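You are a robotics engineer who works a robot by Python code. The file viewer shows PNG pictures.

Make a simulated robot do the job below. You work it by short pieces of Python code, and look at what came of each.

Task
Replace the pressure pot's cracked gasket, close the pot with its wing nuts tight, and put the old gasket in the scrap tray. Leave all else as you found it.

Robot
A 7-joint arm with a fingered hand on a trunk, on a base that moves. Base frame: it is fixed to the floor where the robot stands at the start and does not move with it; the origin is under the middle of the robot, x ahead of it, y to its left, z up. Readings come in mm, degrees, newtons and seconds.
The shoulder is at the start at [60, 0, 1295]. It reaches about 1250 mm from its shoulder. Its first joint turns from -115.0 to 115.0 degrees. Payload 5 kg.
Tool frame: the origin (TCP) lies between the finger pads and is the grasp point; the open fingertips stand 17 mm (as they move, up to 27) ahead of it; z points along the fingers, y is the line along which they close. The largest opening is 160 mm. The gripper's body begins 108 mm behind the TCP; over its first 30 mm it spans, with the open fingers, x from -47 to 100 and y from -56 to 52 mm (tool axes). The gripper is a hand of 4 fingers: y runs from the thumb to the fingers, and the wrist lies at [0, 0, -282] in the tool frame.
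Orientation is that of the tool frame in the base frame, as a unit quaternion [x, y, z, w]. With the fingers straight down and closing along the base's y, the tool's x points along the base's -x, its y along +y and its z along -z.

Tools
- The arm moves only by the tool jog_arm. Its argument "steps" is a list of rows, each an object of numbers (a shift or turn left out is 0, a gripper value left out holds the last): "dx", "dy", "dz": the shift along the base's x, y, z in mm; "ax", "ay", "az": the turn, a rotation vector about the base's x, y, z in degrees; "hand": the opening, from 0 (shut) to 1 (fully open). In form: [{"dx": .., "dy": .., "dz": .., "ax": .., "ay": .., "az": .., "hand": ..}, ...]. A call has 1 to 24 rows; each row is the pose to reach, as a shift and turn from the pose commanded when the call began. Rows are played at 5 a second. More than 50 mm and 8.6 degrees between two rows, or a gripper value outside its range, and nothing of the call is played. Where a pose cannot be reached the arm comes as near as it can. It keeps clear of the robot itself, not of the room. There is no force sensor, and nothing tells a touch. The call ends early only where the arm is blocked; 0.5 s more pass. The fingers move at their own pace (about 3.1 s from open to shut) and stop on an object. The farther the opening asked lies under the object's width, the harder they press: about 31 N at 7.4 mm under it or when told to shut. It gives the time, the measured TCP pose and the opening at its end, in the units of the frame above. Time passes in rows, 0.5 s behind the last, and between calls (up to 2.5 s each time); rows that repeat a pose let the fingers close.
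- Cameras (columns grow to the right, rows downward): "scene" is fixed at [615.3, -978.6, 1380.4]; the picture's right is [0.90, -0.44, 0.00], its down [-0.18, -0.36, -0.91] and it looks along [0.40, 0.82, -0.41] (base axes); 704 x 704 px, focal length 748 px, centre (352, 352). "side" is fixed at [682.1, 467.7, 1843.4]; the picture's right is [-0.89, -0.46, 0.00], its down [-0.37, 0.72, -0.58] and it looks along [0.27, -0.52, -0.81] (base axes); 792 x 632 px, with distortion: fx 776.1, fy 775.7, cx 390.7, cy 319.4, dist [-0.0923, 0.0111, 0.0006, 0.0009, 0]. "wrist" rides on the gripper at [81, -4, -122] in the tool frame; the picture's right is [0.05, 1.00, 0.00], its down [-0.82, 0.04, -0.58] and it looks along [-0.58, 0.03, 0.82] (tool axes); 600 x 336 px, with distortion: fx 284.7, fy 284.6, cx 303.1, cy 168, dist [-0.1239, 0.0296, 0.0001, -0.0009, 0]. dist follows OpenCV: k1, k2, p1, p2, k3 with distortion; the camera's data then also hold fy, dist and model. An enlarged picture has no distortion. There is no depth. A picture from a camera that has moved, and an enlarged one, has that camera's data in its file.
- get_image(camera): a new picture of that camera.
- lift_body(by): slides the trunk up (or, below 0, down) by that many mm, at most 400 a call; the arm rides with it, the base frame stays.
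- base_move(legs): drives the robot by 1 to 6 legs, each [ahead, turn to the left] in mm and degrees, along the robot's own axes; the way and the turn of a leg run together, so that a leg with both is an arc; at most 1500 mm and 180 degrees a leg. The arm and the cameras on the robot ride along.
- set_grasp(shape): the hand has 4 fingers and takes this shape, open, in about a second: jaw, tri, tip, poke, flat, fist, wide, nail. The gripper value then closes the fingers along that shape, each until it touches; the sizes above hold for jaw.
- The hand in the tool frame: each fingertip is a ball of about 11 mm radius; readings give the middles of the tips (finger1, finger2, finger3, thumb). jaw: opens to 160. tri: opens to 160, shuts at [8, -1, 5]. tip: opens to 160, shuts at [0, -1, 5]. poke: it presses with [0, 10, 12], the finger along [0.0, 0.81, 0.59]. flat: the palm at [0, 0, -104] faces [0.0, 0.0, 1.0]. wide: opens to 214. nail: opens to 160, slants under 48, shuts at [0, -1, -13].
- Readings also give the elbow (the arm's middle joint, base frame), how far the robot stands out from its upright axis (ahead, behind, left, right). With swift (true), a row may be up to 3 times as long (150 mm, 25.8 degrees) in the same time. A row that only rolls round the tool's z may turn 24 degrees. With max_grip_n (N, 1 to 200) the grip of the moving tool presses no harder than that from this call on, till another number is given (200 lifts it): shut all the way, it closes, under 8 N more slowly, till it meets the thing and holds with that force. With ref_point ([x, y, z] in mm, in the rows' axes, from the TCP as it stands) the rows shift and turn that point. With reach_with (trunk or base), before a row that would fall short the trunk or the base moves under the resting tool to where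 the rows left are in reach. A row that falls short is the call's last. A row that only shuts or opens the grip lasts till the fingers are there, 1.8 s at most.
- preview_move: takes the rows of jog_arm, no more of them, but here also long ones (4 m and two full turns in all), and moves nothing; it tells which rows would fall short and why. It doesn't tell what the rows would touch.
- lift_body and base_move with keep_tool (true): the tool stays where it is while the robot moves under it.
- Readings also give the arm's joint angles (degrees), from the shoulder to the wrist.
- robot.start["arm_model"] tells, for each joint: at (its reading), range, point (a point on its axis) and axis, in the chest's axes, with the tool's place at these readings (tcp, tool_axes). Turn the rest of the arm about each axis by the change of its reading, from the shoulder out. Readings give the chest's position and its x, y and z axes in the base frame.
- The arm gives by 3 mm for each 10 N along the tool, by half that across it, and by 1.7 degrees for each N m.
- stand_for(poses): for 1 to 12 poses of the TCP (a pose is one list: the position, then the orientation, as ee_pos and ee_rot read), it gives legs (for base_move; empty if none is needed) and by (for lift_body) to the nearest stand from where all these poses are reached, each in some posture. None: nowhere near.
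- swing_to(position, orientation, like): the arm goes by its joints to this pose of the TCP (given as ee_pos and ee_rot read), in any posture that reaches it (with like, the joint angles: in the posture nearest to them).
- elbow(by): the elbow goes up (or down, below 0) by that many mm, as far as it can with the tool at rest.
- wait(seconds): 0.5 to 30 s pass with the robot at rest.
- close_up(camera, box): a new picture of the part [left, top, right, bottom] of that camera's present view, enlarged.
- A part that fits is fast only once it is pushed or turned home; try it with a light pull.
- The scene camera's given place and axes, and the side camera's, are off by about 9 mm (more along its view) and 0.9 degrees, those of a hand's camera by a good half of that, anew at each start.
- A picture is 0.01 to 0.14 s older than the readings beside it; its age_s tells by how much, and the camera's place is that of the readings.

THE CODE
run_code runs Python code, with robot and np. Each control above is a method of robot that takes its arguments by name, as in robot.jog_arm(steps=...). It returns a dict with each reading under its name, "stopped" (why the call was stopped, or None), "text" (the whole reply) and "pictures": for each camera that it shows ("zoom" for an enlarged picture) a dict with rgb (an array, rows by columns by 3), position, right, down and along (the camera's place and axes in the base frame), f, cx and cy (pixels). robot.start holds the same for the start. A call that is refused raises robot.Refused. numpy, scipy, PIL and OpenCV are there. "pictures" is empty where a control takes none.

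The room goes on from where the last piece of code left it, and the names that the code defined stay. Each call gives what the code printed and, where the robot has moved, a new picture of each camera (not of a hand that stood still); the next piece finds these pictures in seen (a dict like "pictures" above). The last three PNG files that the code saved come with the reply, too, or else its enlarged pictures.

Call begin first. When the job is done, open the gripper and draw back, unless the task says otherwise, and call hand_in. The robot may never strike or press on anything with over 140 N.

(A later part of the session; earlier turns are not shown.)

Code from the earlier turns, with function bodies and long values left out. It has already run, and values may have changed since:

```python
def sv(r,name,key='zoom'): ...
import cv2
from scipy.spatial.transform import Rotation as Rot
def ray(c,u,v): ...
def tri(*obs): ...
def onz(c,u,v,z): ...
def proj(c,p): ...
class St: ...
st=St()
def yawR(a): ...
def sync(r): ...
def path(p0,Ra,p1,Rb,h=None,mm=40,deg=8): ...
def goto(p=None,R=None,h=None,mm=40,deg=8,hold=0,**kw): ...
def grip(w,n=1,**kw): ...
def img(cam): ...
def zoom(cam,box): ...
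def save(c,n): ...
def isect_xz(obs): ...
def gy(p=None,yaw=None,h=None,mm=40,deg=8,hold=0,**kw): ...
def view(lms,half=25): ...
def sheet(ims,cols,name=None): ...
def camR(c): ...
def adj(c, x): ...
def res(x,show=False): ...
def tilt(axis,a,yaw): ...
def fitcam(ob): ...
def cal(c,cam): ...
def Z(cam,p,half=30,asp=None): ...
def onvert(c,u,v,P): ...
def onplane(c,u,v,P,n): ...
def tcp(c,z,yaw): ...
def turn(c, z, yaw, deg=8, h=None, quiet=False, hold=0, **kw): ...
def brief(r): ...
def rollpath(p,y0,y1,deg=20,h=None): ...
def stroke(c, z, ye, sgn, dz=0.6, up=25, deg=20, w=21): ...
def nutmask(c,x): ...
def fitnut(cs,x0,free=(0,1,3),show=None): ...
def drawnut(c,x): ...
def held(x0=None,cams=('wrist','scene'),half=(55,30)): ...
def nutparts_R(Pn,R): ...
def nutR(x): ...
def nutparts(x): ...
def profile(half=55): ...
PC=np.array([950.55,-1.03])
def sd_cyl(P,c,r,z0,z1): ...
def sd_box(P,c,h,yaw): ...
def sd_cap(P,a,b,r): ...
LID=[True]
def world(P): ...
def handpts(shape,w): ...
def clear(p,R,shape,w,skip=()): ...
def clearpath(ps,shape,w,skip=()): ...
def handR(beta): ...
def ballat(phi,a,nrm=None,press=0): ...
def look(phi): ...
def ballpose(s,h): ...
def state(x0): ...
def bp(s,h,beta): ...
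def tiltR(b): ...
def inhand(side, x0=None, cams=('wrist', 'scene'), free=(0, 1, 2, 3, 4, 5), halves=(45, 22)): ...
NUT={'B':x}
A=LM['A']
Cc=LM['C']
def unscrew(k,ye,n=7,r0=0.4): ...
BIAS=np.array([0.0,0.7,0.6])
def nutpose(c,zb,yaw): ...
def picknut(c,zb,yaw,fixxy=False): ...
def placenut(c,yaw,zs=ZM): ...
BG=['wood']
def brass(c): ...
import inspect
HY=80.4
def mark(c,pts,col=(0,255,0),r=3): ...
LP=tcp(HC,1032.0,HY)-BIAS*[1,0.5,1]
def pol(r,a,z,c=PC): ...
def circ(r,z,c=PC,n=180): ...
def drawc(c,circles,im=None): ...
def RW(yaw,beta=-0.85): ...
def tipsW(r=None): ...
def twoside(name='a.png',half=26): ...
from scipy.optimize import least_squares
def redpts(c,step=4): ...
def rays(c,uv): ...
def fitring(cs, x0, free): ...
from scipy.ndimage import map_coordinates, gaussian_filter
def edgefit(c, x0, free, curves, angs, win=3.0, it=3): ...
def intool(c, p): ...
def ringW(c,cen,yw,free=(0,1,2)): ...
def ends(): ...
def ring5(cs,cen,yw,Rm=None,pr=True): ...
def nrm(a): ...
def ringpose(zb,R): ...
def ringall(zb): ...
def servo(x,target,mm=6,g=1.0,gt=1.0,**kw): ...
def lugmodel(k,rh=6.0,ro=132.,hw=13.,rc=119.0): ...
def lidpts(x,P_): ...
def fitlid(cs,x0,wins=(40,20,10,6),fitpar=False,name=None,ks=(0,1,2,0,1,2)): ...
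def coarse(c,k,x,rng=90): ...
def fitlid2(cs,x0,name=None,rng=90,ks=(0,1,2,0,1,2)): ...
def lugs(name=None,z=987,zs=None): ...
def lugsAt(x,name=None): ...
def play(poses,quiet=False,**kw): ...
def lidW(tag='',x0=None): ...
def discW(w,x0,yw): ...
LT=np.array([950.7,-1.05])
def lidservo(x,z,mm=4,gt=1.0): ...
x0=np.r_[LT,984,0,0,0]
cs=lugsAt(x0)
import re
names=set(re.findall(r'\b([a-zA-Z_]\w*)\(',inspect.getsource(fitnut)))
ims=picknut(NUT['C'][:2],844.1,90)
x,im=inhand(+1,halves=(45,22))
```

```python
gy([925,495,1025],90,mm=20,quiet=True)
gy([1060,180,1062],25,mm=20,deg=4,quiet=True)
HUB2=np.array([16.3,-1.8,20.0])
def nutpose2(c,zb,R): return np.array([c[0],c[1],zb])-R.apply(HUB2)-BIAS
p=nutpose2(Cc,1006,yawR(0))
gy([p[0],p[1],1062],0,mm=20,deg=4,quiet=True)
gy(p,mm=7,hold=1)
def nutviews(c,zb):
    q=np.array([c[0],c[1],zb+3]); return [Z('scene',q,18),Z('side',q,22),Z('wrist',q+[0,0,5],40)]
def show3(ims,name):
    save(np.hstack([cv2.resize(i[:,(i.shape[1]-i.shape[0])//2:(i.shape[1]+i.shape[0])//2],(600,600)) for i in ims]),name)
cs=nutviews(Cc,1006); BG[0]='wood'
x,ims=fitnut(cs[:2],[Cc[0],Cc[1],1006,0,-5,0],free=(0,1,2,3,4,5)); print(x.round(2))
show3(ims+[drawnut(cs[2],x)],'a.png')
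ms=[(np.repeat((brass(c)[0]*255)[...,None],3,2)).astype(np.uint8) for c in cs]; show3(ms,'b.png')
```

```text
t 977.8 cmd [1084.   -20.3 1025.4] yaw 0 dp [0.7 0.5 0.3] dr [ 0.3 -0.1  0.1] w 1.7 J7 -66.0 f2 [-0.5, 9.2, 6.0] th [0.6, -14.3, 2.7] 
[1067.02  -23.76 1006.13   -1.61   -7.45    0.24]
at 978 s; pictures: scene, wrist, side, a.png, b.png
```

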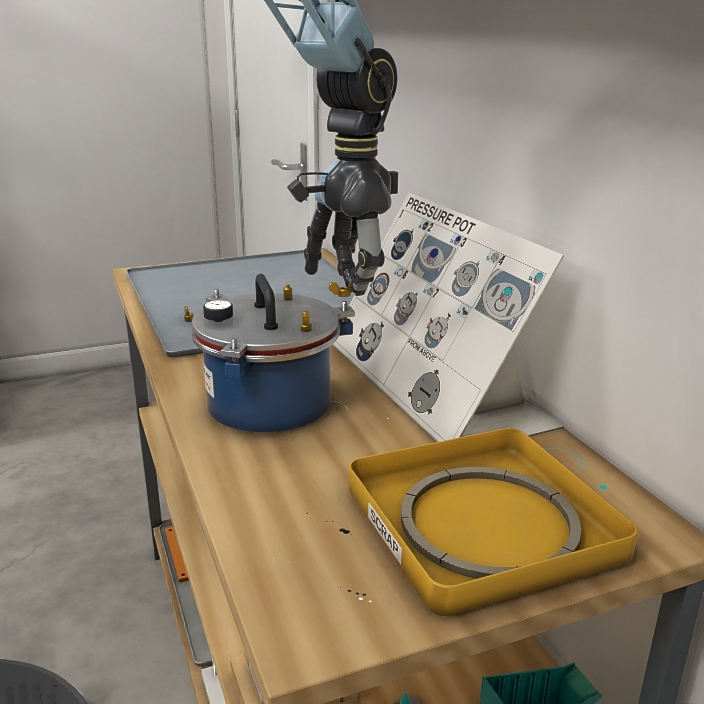

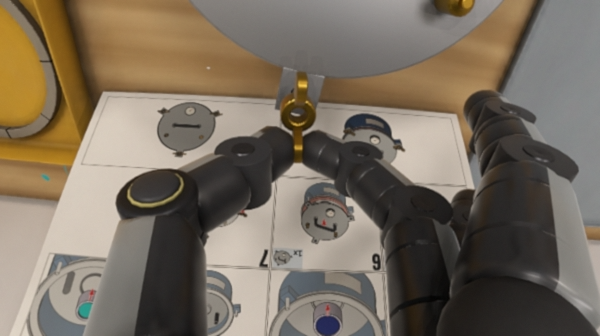

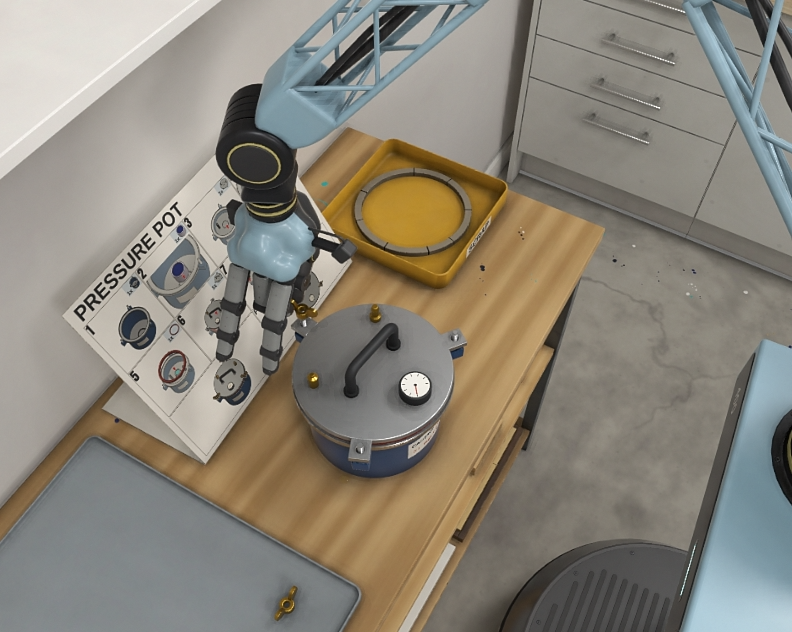

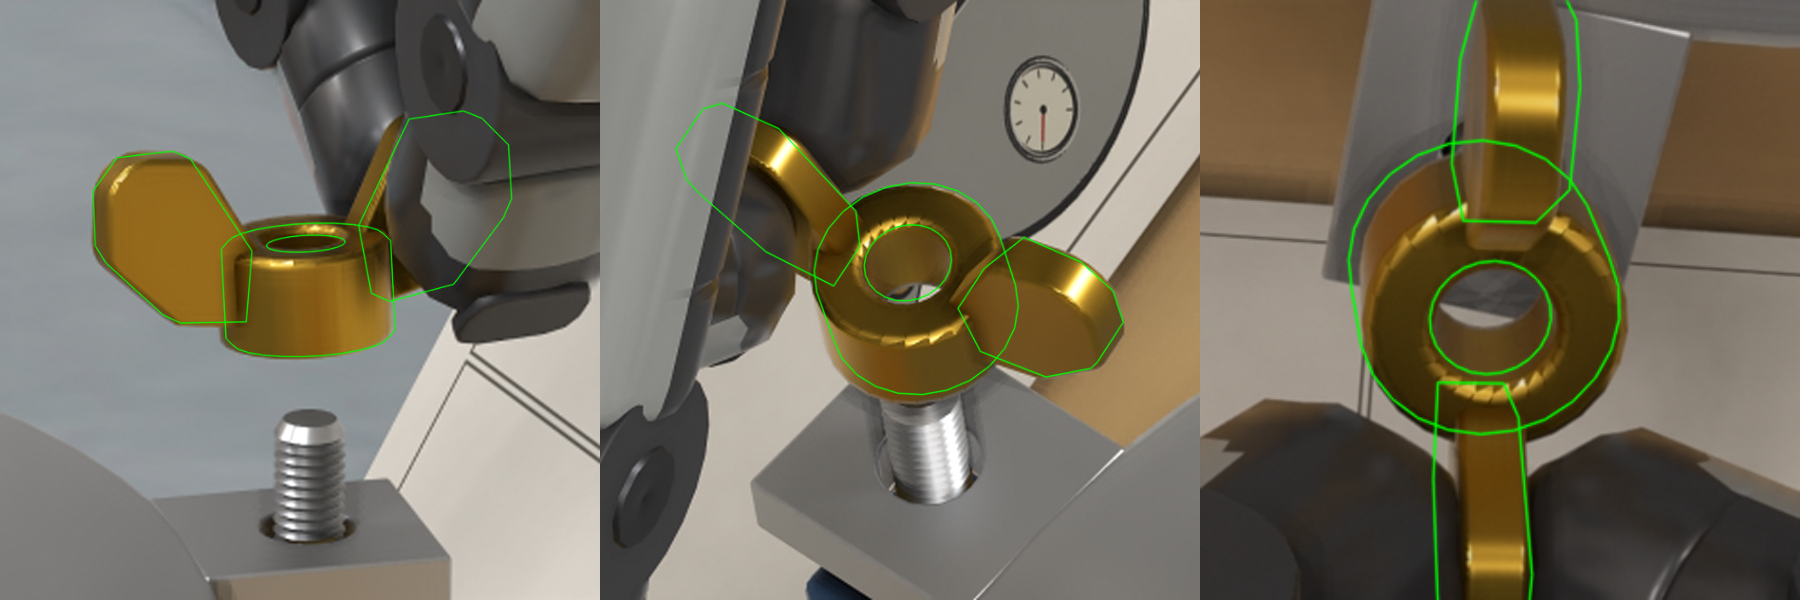

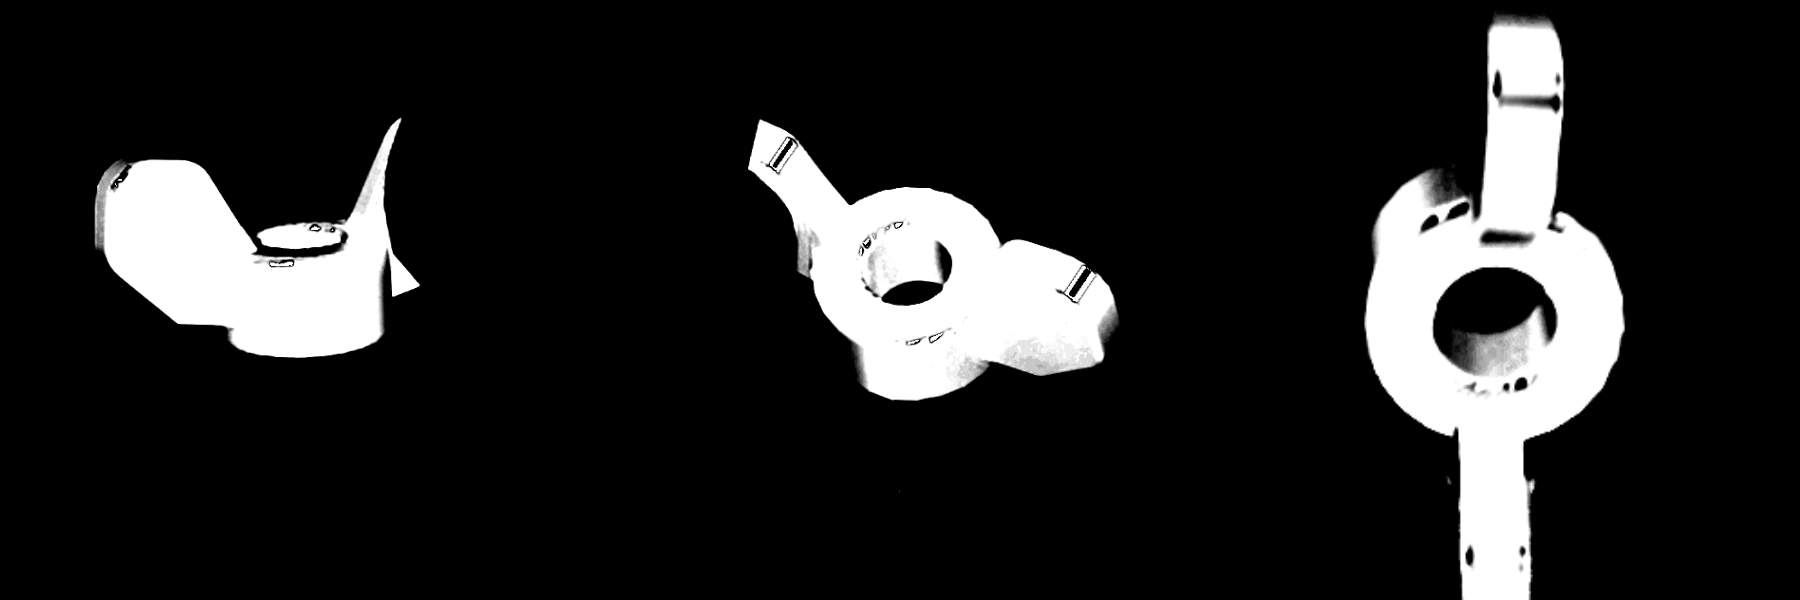

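```python
HP=[9.3,11.3,4.3]
def hubpts(x,r,z,a):
    Rr=Rot.from_rotvec([x[4],x[5],0],degrees=True)
    return Rr.apply(np.stack([r*np.cos(a),r*np.sin(a),z+0*a],1))+x[:3]
def hubmodel(c,x,par):
    # returns list of (kind,angle,zfrac) with outward (brass to background) normals
    R_,H,rb=par; a=np.radians(np.arange(0,360,6.))
    top=proj(c,hubpts(x,R_-0.2,H-0.3,a)); bot=proj(c,hubpts(x,R_-0.2,0.3,a))
    hull=cv2.convexHull(np.vstack([top,bot]).astype(np.float32))
    wings=[cv2.convexHull(proj(c,q).astype(np.float32)) for q in nutparts(x[:6])[1:3]]
    px=c['f']/np.linalg.norm(x[:3]-c['position'])
    out=[]
    def nrm2(U,i,sg):
        t=U[(i+1)%len(U)]-U[i-1]; n=np.array([t[1],-t[0]]); n/=np.linalg.norm(n)
        return n*sg*np.sign(n@(U[i]-U.mean(0)))
    def free(u): return all(cv2.pointPolygonTest(w_,(float(u[0]),float(u[1])),True)<-0.9*px for w_ in wings)
    for U,kind in ((top,'t'),(bot,'b')):
        for i,u in enumerate(U):
            if abs(cv2.pointPolygonTest(hull,(float(u[0]),float(u[1])),True))<0.3 and free(u): out.append((kind,a[i],0,nrm2(U,i,1)))
    ax=top.mean(0)-bot.mean(0); ax/=np.linalg.norm(ax); sd=np.array([ax[1],-ax[0]])
    for sg in (1,-1):
        af=np.radians(np.arange(0,360,1.)); M=proj(c,hubpts(x,R_,H/2,af)); i=np.argmax(sg*(M@sd))
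        for zf in np.linspace(0.15,0.85,8):
            u=proj(c,hubpts(x,R_,H*zf,af[i:i+1]))[0]
            if free(u): out.append(('s',af[i],zf,sg*sd))
    bt=proj(c,hubpts(x,rb,H-0.6,a)); bb=proj(c,hubpts(x,rb,0.6,a))
    for U,V,kind in ((bt,bb,'bt'),(bb,bt,'bb')):
        hv=cv2.convexHull(V.astype(np.float32))
        for i,u in enumerate(U):
            if cv2.pointPolygonTest(hv,(float(u[0]),float(u[1])),True)>0.5*px and free(u): out.append((kind,a[i],0,nrm2(U,i,-1)))
    return out
def hubP(x,par,M):
    R_,H,rb=par; tab={'t':(R_-0.2,H-0.3),'b':(R_-0.2,0.3),'bt':(rb,H-0.6),'bb':(rb,0.6)}
    r=np.array([tab[k][0] if k!='s' else R_ for k,a,zf,n in M]); z=np.array([tab[k][1] if k!='s' else H*zf for k,a,zf,n in M])
    return hubpts(x,r,z,np.array([m[1] for m in M]))
def fithub(cs,x0,fitpar=False,name=None,wins=(2.0,1.2,0.7,0.5),wi=2):
    x=np.r_[np.array(x0,float)[:6],0,0,HP]; free=[0,1,2,4,5]+([6,7] if wi is not None else [])+([8,9,10] if fitpar else [])
    Bs=[]
    for c in cs:
        im=c['rgb'].astype(float); Bs.append(gaussian_filter((im[...,0]-im[...,2])/(im[...,0]+im[...,2]+30),1.0))
    for win in wins:
        obs=[]
        for j,(c,Bm) in enumerate(zip(cs,Bs)):
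            px=c['f']/np.linalg.norm(x[:3]-c['position']); M=hubmodel(c,x,x[8:])
            if not M: continue
            u=proj(c,hubP(x,x[8:],M))+(x[6:8]*px if j==wi else 0); nn=np.array([m[3] for m in M])
            s=np.arange(-win*px-2,win*px+2.1,0.5); q=u[:,None,:]+s[None,:,None]*nn[:,None,:]
            v=map_coordinates(Bm,[q[...,1],q[...,0]],order=1,mode='nearest'); g=v[:,:-8]-v[:,8:]; k=g.argmax(1)
            ok=(k>0)&(k<g.shape[1]-1)&(g.max(1)>0.07)
            if ok.sum(): obs.append((j,c,px,[m for m,o in zip(M,ok) if o],(u+s[4:-4][k][:,None]*nn)[ok],nn[ok]))
        def res(v):
            y=x.copy(); y[free]=v
            return np.concatenate([((proj(c,hubP(y,y[8:],M))+(y[6:8]*px if j==wi else 0)-m)*nn).sum(1)/px for j,c,px,M,m,nn in obs]+[y[6:8]*0.05])
        x[free]=least_squares(res,x[free],loss='cauchy',f_scale=max(0.12,win/4)).x; e=res(x[free])
    print('hub',x[:6].round(2),'woff',x[6:8].round(1),x[8:].round(2) if fitpar else '','med',np.median(np.abs(e)).round(2),[len(o[3]) for o in obs])
    if name:
        ims=[]
        for j,c in enumerate(cs):
            im=c['rgb'].copy(); px=c['f']/np.linalg.norm(x[:3]-c['position']); M=hubmodel(c,x,x[8:])
            for u in proj(c,hubP(x,x[8:],M))+(x[6:8]*px if j==wi else 0): cv2.circle(im,(int(round(u[0]*16)),int(round(u[1]*16))),20,(0,255,0),-1,cv2.LINE_AA,4)
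            ims.append(im)
        show3(ims,name)
    return x[:6]
xh=fithub(cs,x,fitpar=True,name='a.png'); print(xh[:2]-Cc[:2])
```

```text
hub [1067.15  -22.68 1006.06   -1.61   -3.85   -1.7 ] woff [-0.1  0.8] [ 9.34 11.32  4.4 ] med 0.06 [46, 71, 96]
[-0.54 -1.3 ]
at 978 s; pictures: a.png
```

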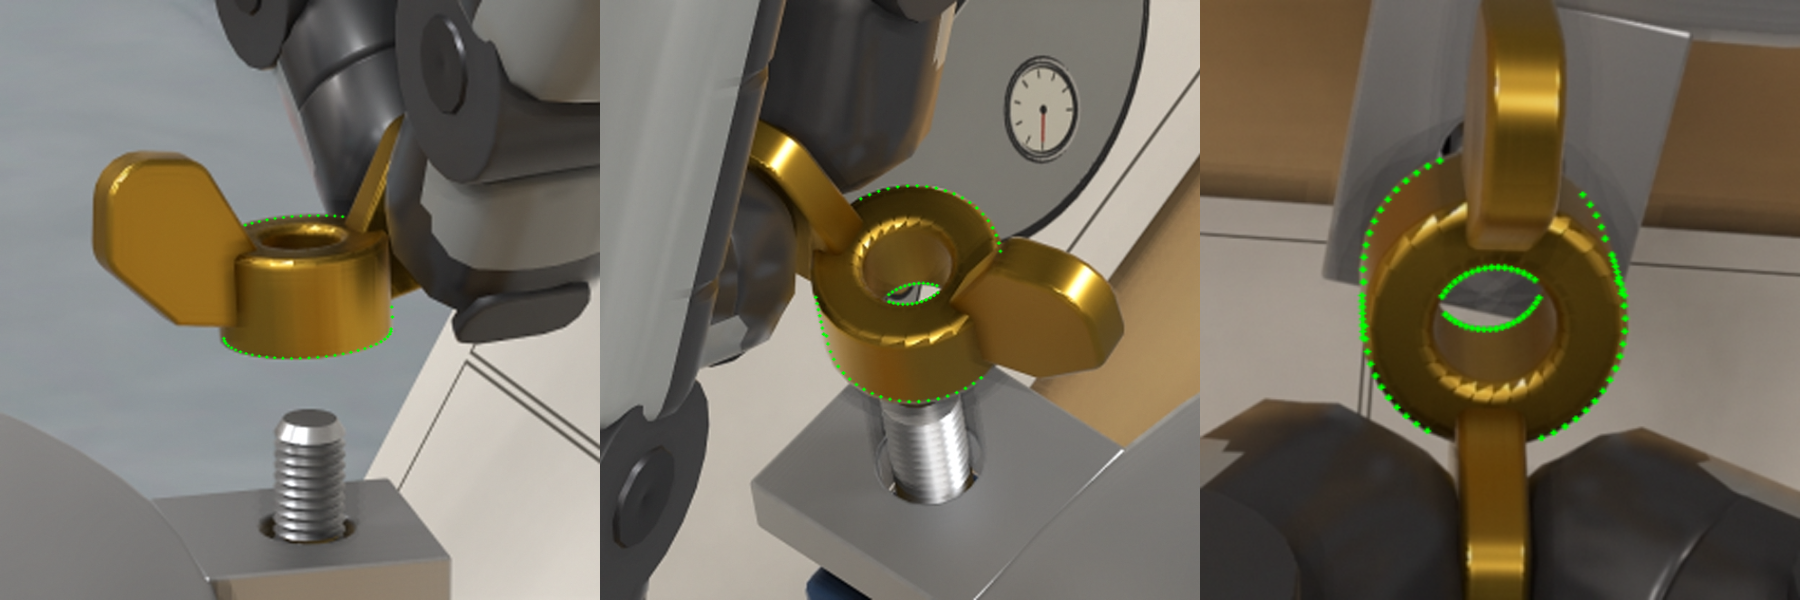

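```python
HP=[9.34,11.32,4.4]
def nutservo(x,c,zb,mm=2,gt=1.0,g=1.0,quiet=True):
    Rc=Rot.from_rotvec([-x[4]*gt,-x[5]*gt,0],degrees=True); p=np.array(x[:3]); t=np.r_[p[:2]+g*(np.array(c[:2])-p[:2]),zb]
    r=goto(t+Rc.apply(st.p-p),Rc*st.R,mm=mm,deg=1.5,hold=1,quiet=quiet)
    return np.r_[t,x[3],x[4]*(1-gt),x[5]*(1-gt)]
def nutmeas(c,x0,name=None):
    cs=nutviews(c,x0[2]); x=fithub(cs,x0,name=name); print('   off stud',(x[:2]-c[:2]).round(2)); return x
x0=nutservo(xh,Cc,999); xh=nutmeas(Cc,x0)
x0=nutservo(xh,Cc,997.5,gt=0.7,g=0.8); xh=nutmeas(Cc,x0,'a.png')
if np.hypot(*(xh[:2]-Cc[:2]))<0.8:
    x0=nutservo(xh,Cc,992.5,gt=0,g=0.6,mm=1,quiet=False); xh=nutmeas(Cc,x0,'b.png')
```

```text
hub [1067.33  -21.22  999.14   -1.61    0.09   -0.26] woff [0.7 0.2]  med 0.07 [47, 60, 96]
   off stud [-0.37  0.16]
hub [1068.53  -21.38  997.79   -1.61    0.08   -0.73] woff [ 0.1 -0.6]  med 0.07 [47, 61, 95]
   off stud [ 0.83 -0.  ]
at 979 s; pictures: scene, wrist, side, a.png
```

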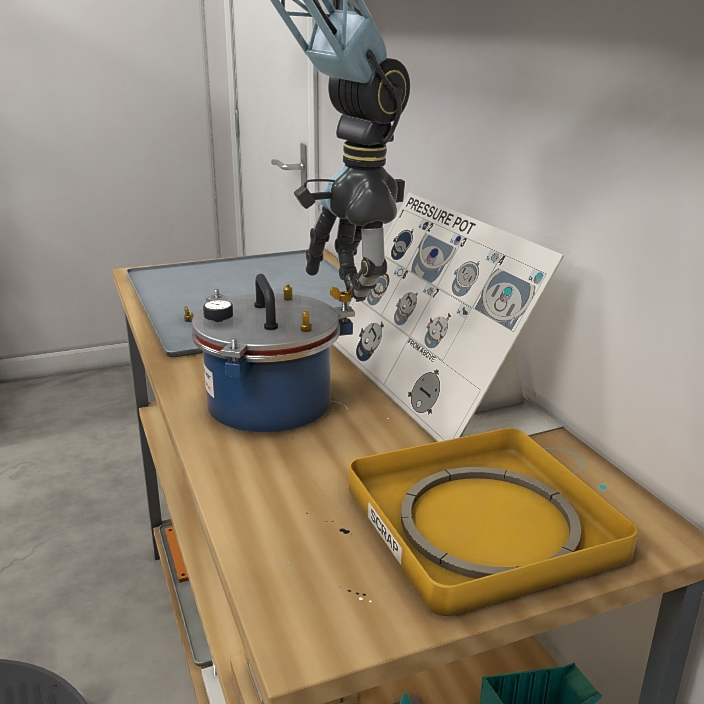

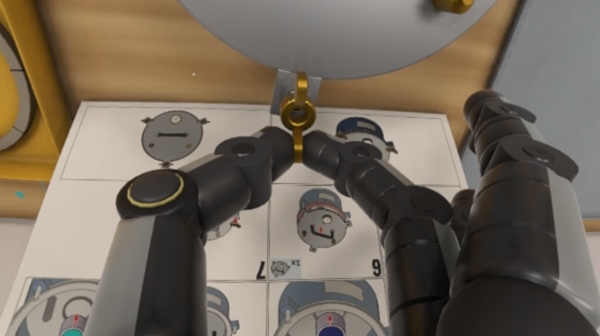

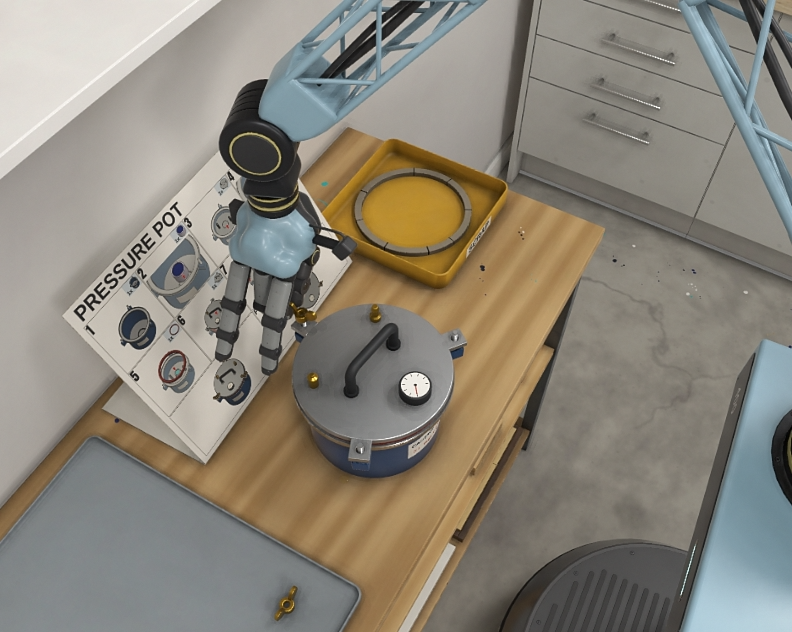

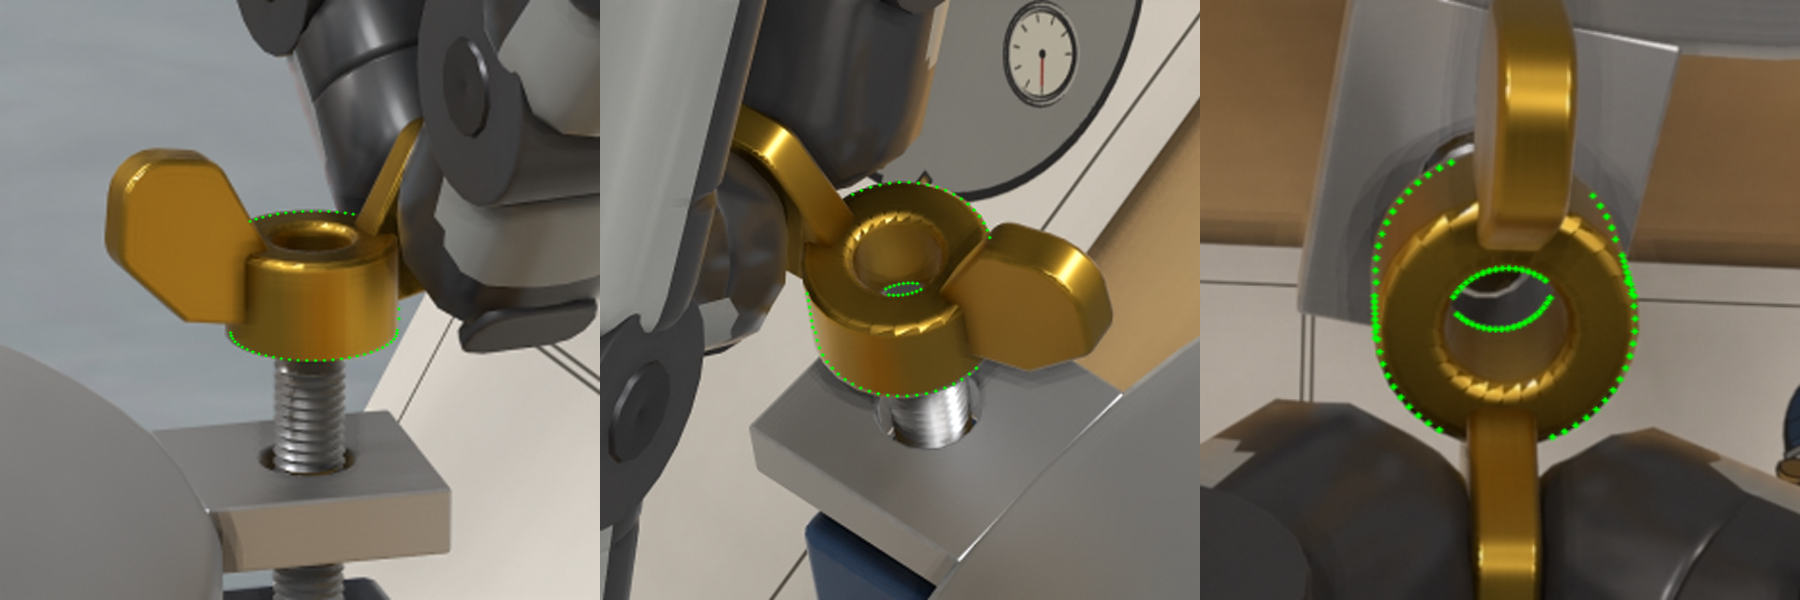

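```python
x0=nutservo(xh,Cc,997.2,gt=0,g=0.5,mm=1); xh=nutmeas(Cc,x0)
x0=nutservo(xh,Cc,992.5,gt=0,g=0.4,mm=1,quiet=False); xh=nutmeas(Cc,x0,'a.png')
if abs(xh[2]-992.5)<1.2 and np.abs(xh[4:6]).max()<4:
    x0=nutservo(xh,Cc,988.3,gt=0,g=0.5,mm=1,quiet=False); xh=nutmeas(Cc,x0,'b.png')
```

```text
hub [1067.81  -21.07  997.37   -1.61    0.08   -0.74] woff [-0.8 -0.6]  med 0.08 [47, 61, 97]
   off stud [0.11 0.31]
t 981.5 cmd [1085.   -20.5 1010.8] yaw 0 dp [0.7 1.2 0.5] dr [ 0.2 -0.5 -0. ] w 1.7 J7 -69.5 f2 [-0.5, 9.2, 6.0] th [0.6, -14.3, 2.7] 
hub [1068.08  -21.27  992.22   -1.61    0.75    0.65] woff [-0.2 -0.3]  med 0.08 [46, 52, 94]
   off stud [0.38 0.11]
t 982.7 cmd [1084.8  -20.6 1006.9] yaw 0 dp [-0.3  0.6 -0.8] dr [ 0.2 -0.4 -0. ] w 1.7 J7 -69.4 f2 [-0.5, 9.2, 6.0] th [0.6, -14.3, 2.7] 
hub [1067.83  -22.01  987.     -1.61    0.39    0.2 ] woff [0.8 1.7]  med 0.07 [43, 53, 79]
   off stud [ 0.13 -0.63]
at 983 s; pictures: scene, wrist, side, a.png, b.png
```

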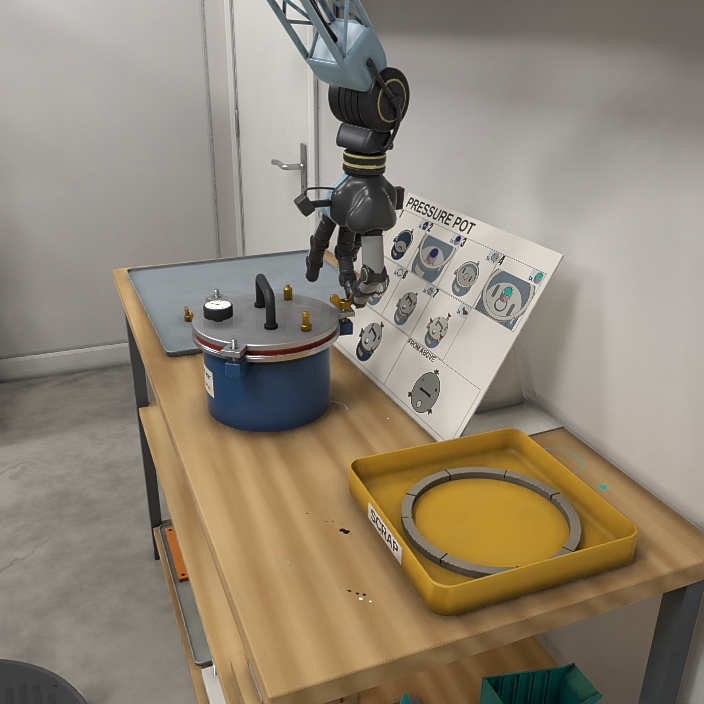

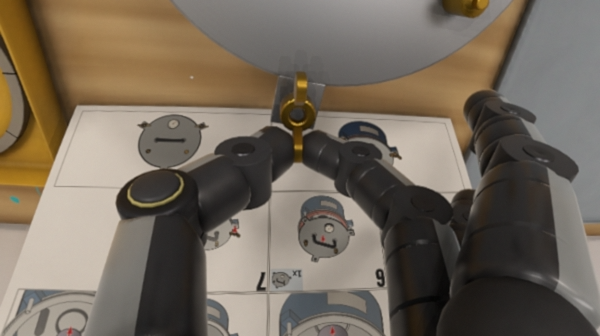

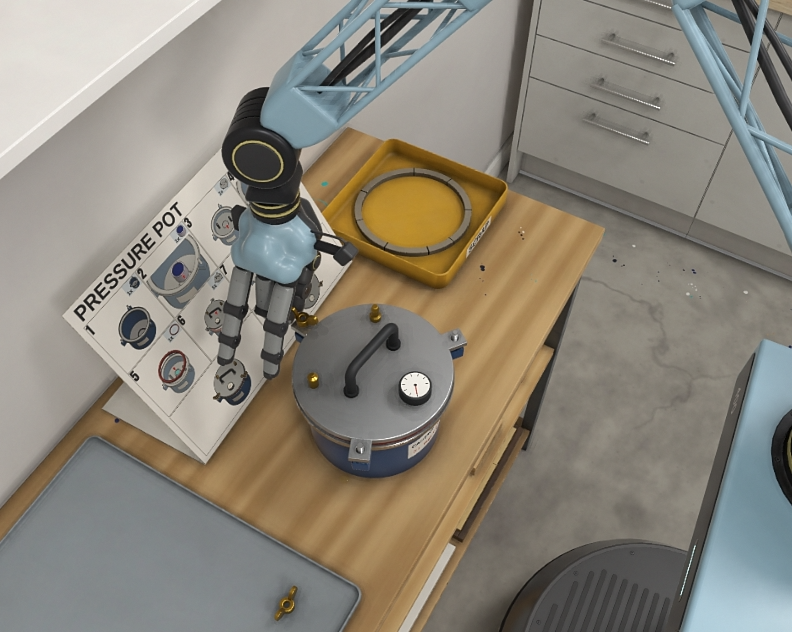

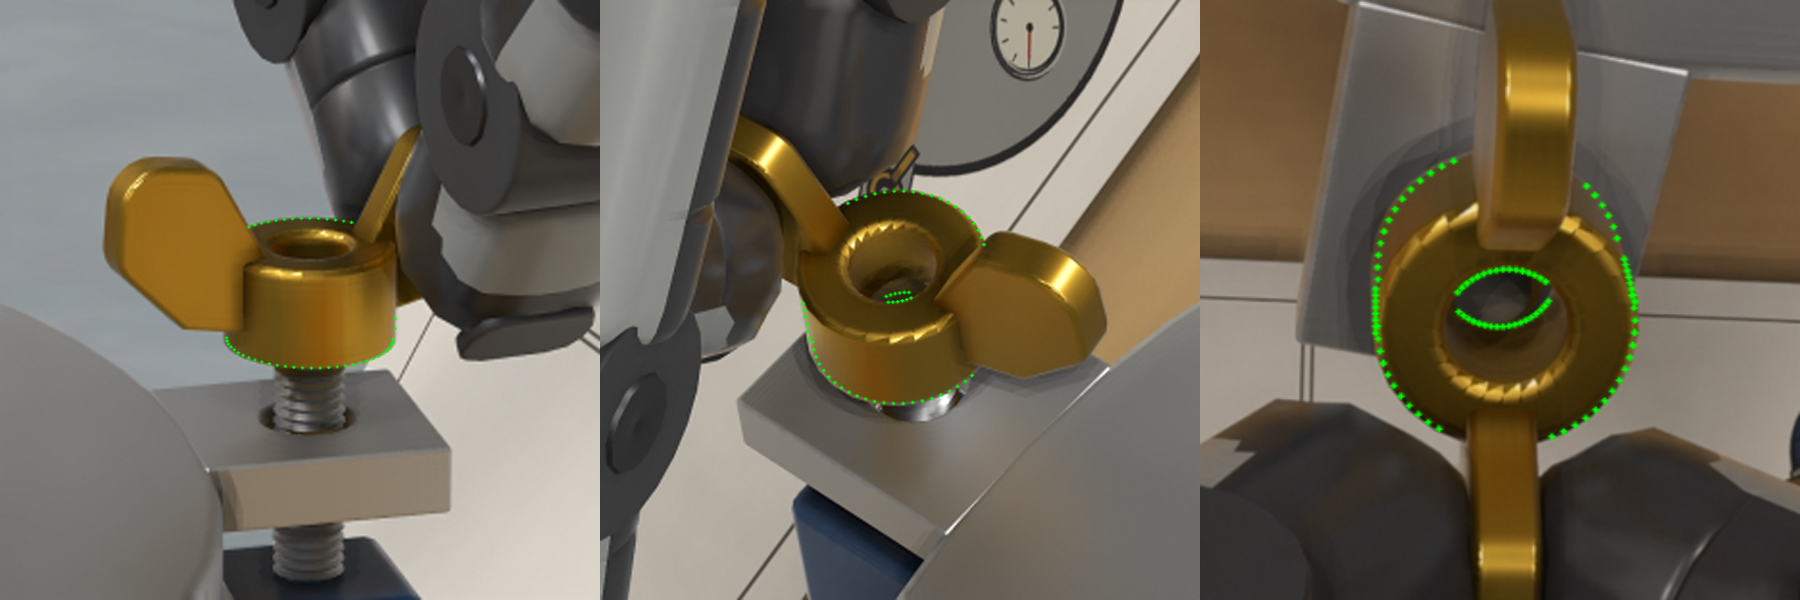

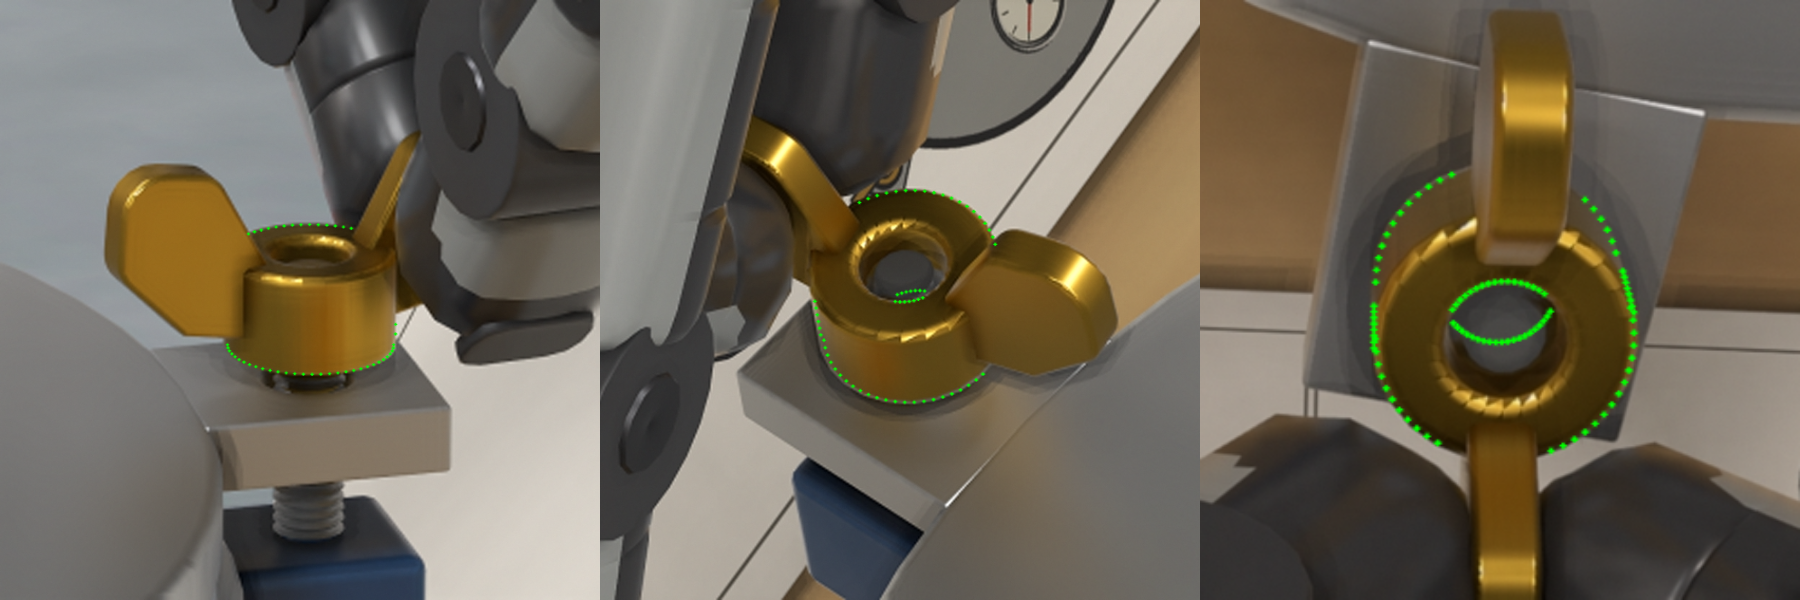

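```python
def release():
    grip(8,n=2,quiet=True); grip(20,n=2,quiet=True)
    goto(st.p+[0,0,30],mm=6,quiet=True)
release()
xh=nutmeas(Cc,xh,'a.png'); ON={'C':xh}
goto([st.p[0]-10,st.p[1],1065],yawR(0),mm=15,quiet=True); st.yaw=0
grip(18,n=1,max_grip_n=200,quiet=True)
gy([1040,200,1062],30,mm=40,quiet=True)
gy([925,404,980],90,mm=40,quiet=True)
BG[0]='mat'
ims=picknut(NUT['A'][:2],844.1,90)
gy(st.p+[0,0,10],mm=2.5,quiet=True)
gy(st.p+[0,0,30],mm=8,hold=1)
x,im=inhand(+1,halves=(45,22),cams=('wrist',)); sheet(ims,3,'b.png')
for yw in (25,35,45,10):
    R_=yawR(yw); p=nutpose2(A,987.5,R_); print(yw,clear(p,R_,'tip',2),clear(p,R_,'tip',20))
```

```text
hub [1067.82  -22.05  987.01   -1.61    0.05    0.19] woff [0.9 0.3]  med 0.08 [42, 54, 81]
   off stud [ 0.13 -0.67]
seen [925.19 384.79 844.1   90.93   0.     0.  ]
t 995.6 cmd [923.9 401.6 863.5] yaw 90.9 dp [0.8 1.7 1.4] dr [-0.1  0.2  0. ] w 17.3 J7 -94.9 f2 [0.2, 18.4, 5.4] th [-0.3, -22.4, 4.1] 
t 998.4 cmd [923.9 401.6 863.5] yaw 90.9 dp [0.9 1.6 1.5] dr [-0.   0.2  0. ] w 0.5 J7 -94.9 f2 [-0.4, 10.1, 6.3] th [-0.2, -12.6, 3.4] 
t 1000.8 cmd [923.9 401.6 903.5] yaw 90.9 dp [0.6 1.8 2.5] dr [-0.   0.2  0. ] w 0.5 J7 -96.4 f2 [-0.4, 10.1, 6.3] th [-0.2, -12.6, 3.4] 
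nut [938.8 493.5 620.6  47.  -17.6 -53.4] in tool [-91.7 -16.4 282.9] axis in tool [-15.6  45. ]
25 [(5.7, 'lugA'), (5.9, 'flange'), (17.8, 'handle')] [(5.7, 'flange'), (6.7, 'lugA'), (15.4, 'handle')]
35 [(6.0, 'lugA'), (6.6, 'flange'), (21.6, 'handle')] [(5.7, 'flange'), (7.3, 'lugA'), (19.5, 'handle')]
45 [(6.4, 'lugA'), (8.0, 'flange'), (22.7, 'blockA')] [(5.8, 'flange'), (8.4, 'lugA'), (22.3, 'body')]
10 [(5.7, 'flange'), (5.7, 'lugA'), (17.7, 'handle')] [(5.7, 'flange'), (7.2, 'lugA'), (15.8, 'handle')]
at 1001 s; pictures: scene, wrist, side, a.png, b.png
```

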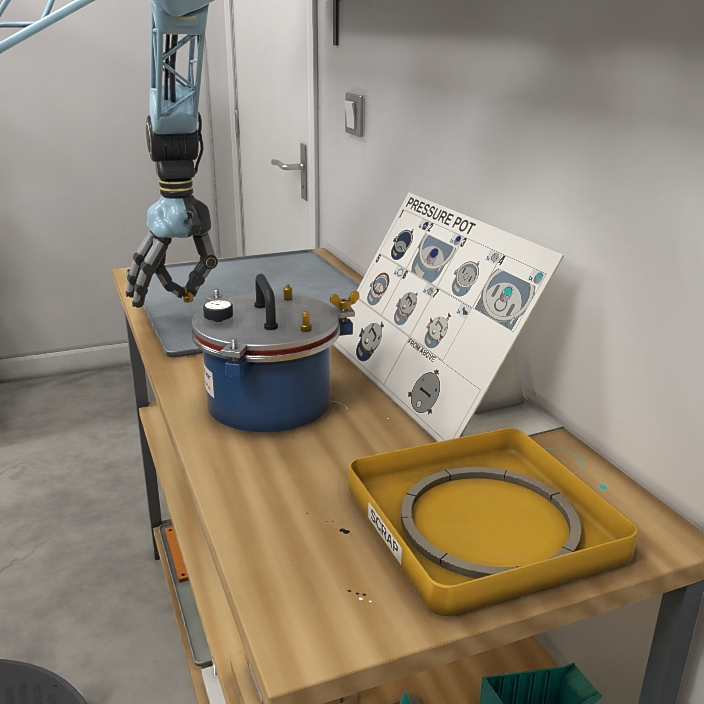

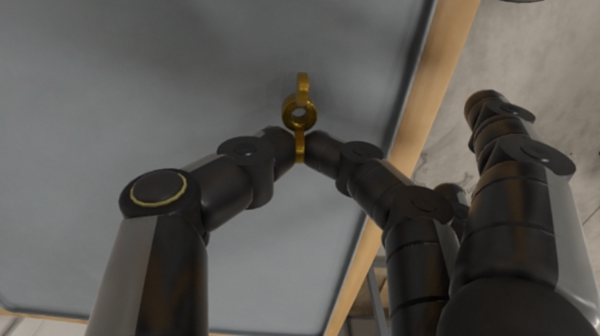

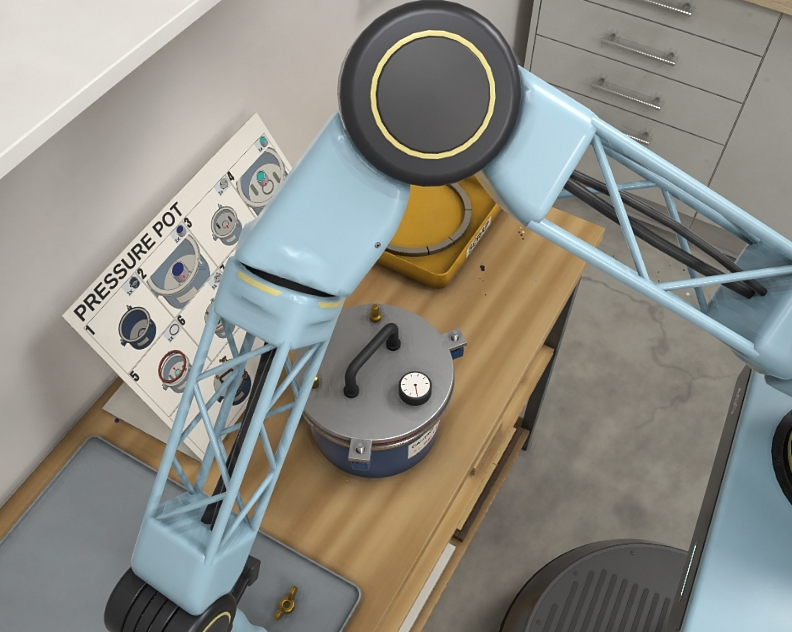

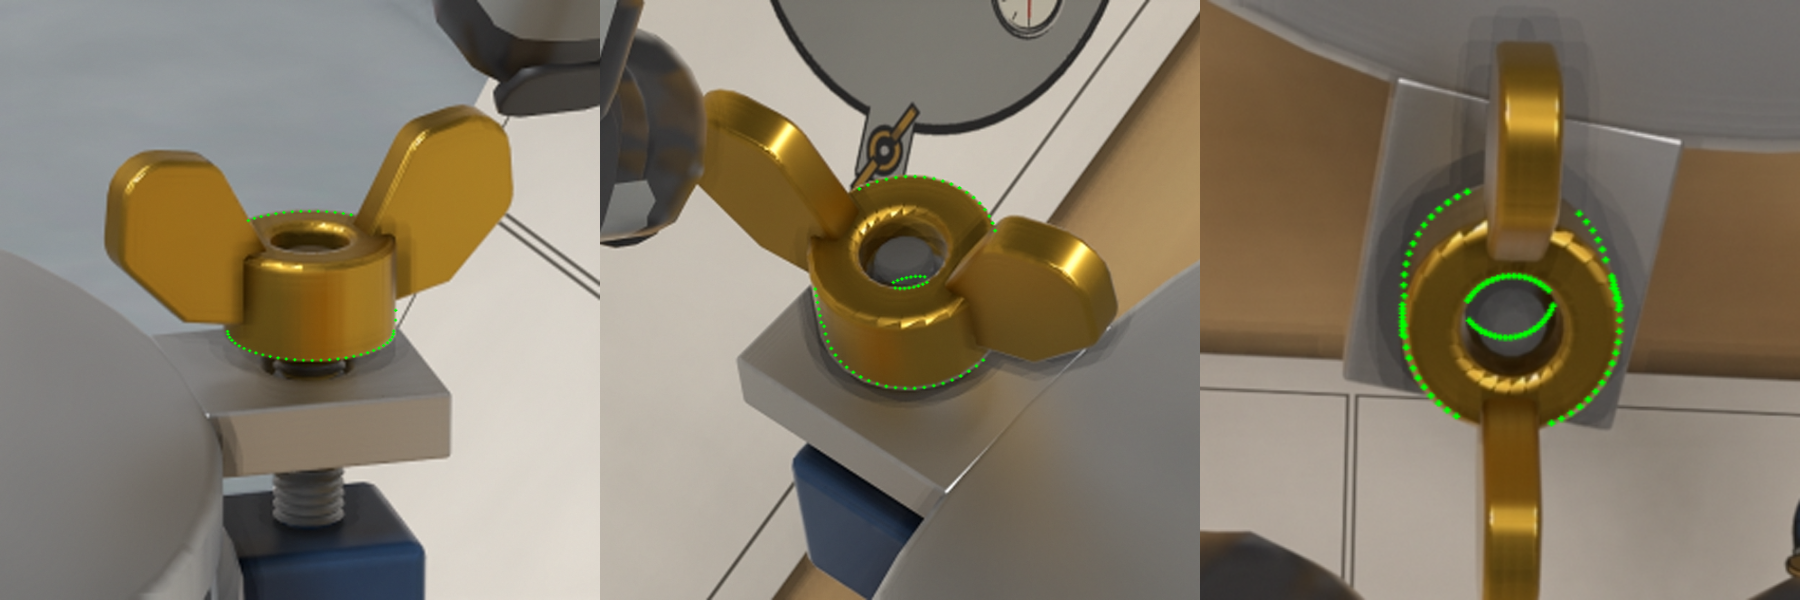

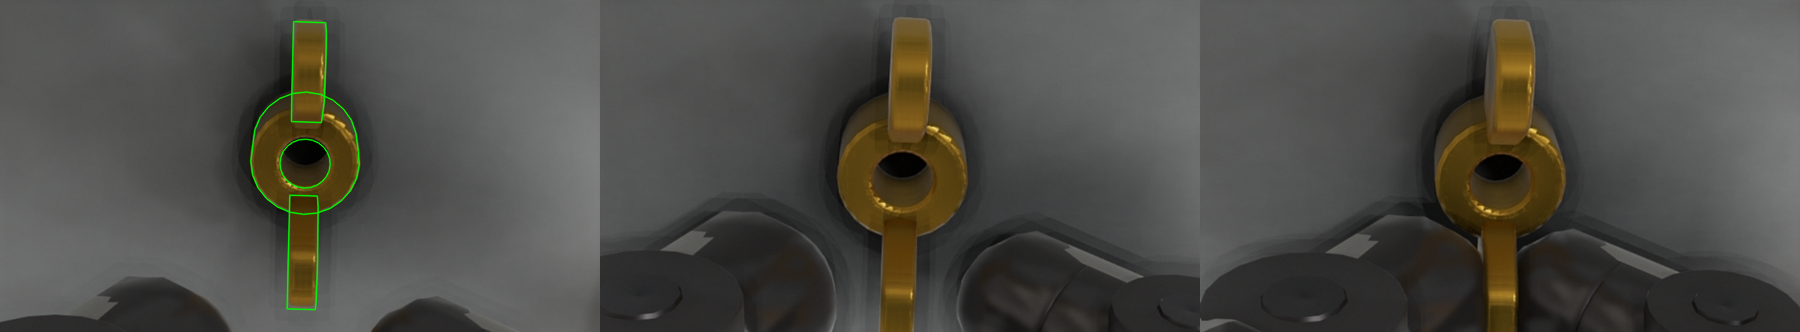

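```python
YA=-4
R_=Rot.from_rotvec(yawR(YA).apply([-4,1.2,0])*[1,1,1],degrees=True)*yawR(YA)
print(clear(nutpose2(A,987.0,R_),R_,'tip',2),clear(nutpose2(A,987.0,R_),R_,'tip',20))
gy([925,400,1030],90,mm=20,quiet=True)
p=nutpose2(A,1006,yawR(YA))
gy([p[0],p[1]+60,1055],YA,mm=20,deg=5,quiet=True)
gy([p[0],p[1],1050],mm=15,quiet=True)
goto(nutpose2(A,1006,R_),R_,mm=7,deg=1.5,hold=1)
def firstfit(c,zb,yw,name):
    cs=nutviews(c,zb); BG[0]='wood'
    x,ims=fitnut(cs[:2],[c[0],c[1],zb,yw,0,0],free=(0,1,2)); x=fithub(cs,x,name=name); print('   off stud',(x[:2]-c[:2]).round(2)); return x
xh=firstfit(A,1006,YA,'a.png')
```

```text
[(4.0, 'flange'), (4.2, 'lugA'), (18.3, 'body')] [(3.3, 'flange'), (6.7, 'lugA'), (17.3, 'body')]
t 1009.9 cmd [ 926.3  108.9 1025.1] yaw -4 dp [1.2 0.8 0.7] dr [-0.1 -0.   0.2] w 0.5 J7 -49.6 f2 [-0.4, 10.1, 6.3] th [-0.2, -12.6, 3.4] 
hub [ 910.    109.24 1006.8    -4.     -0.36   -0.64] woff [0.4 0.5]  med 0.06 [49, 83, 97]
   off stud [ 0.44 -1.09]
at 1010 s; pictures: scene, wrist, side, a.png
```

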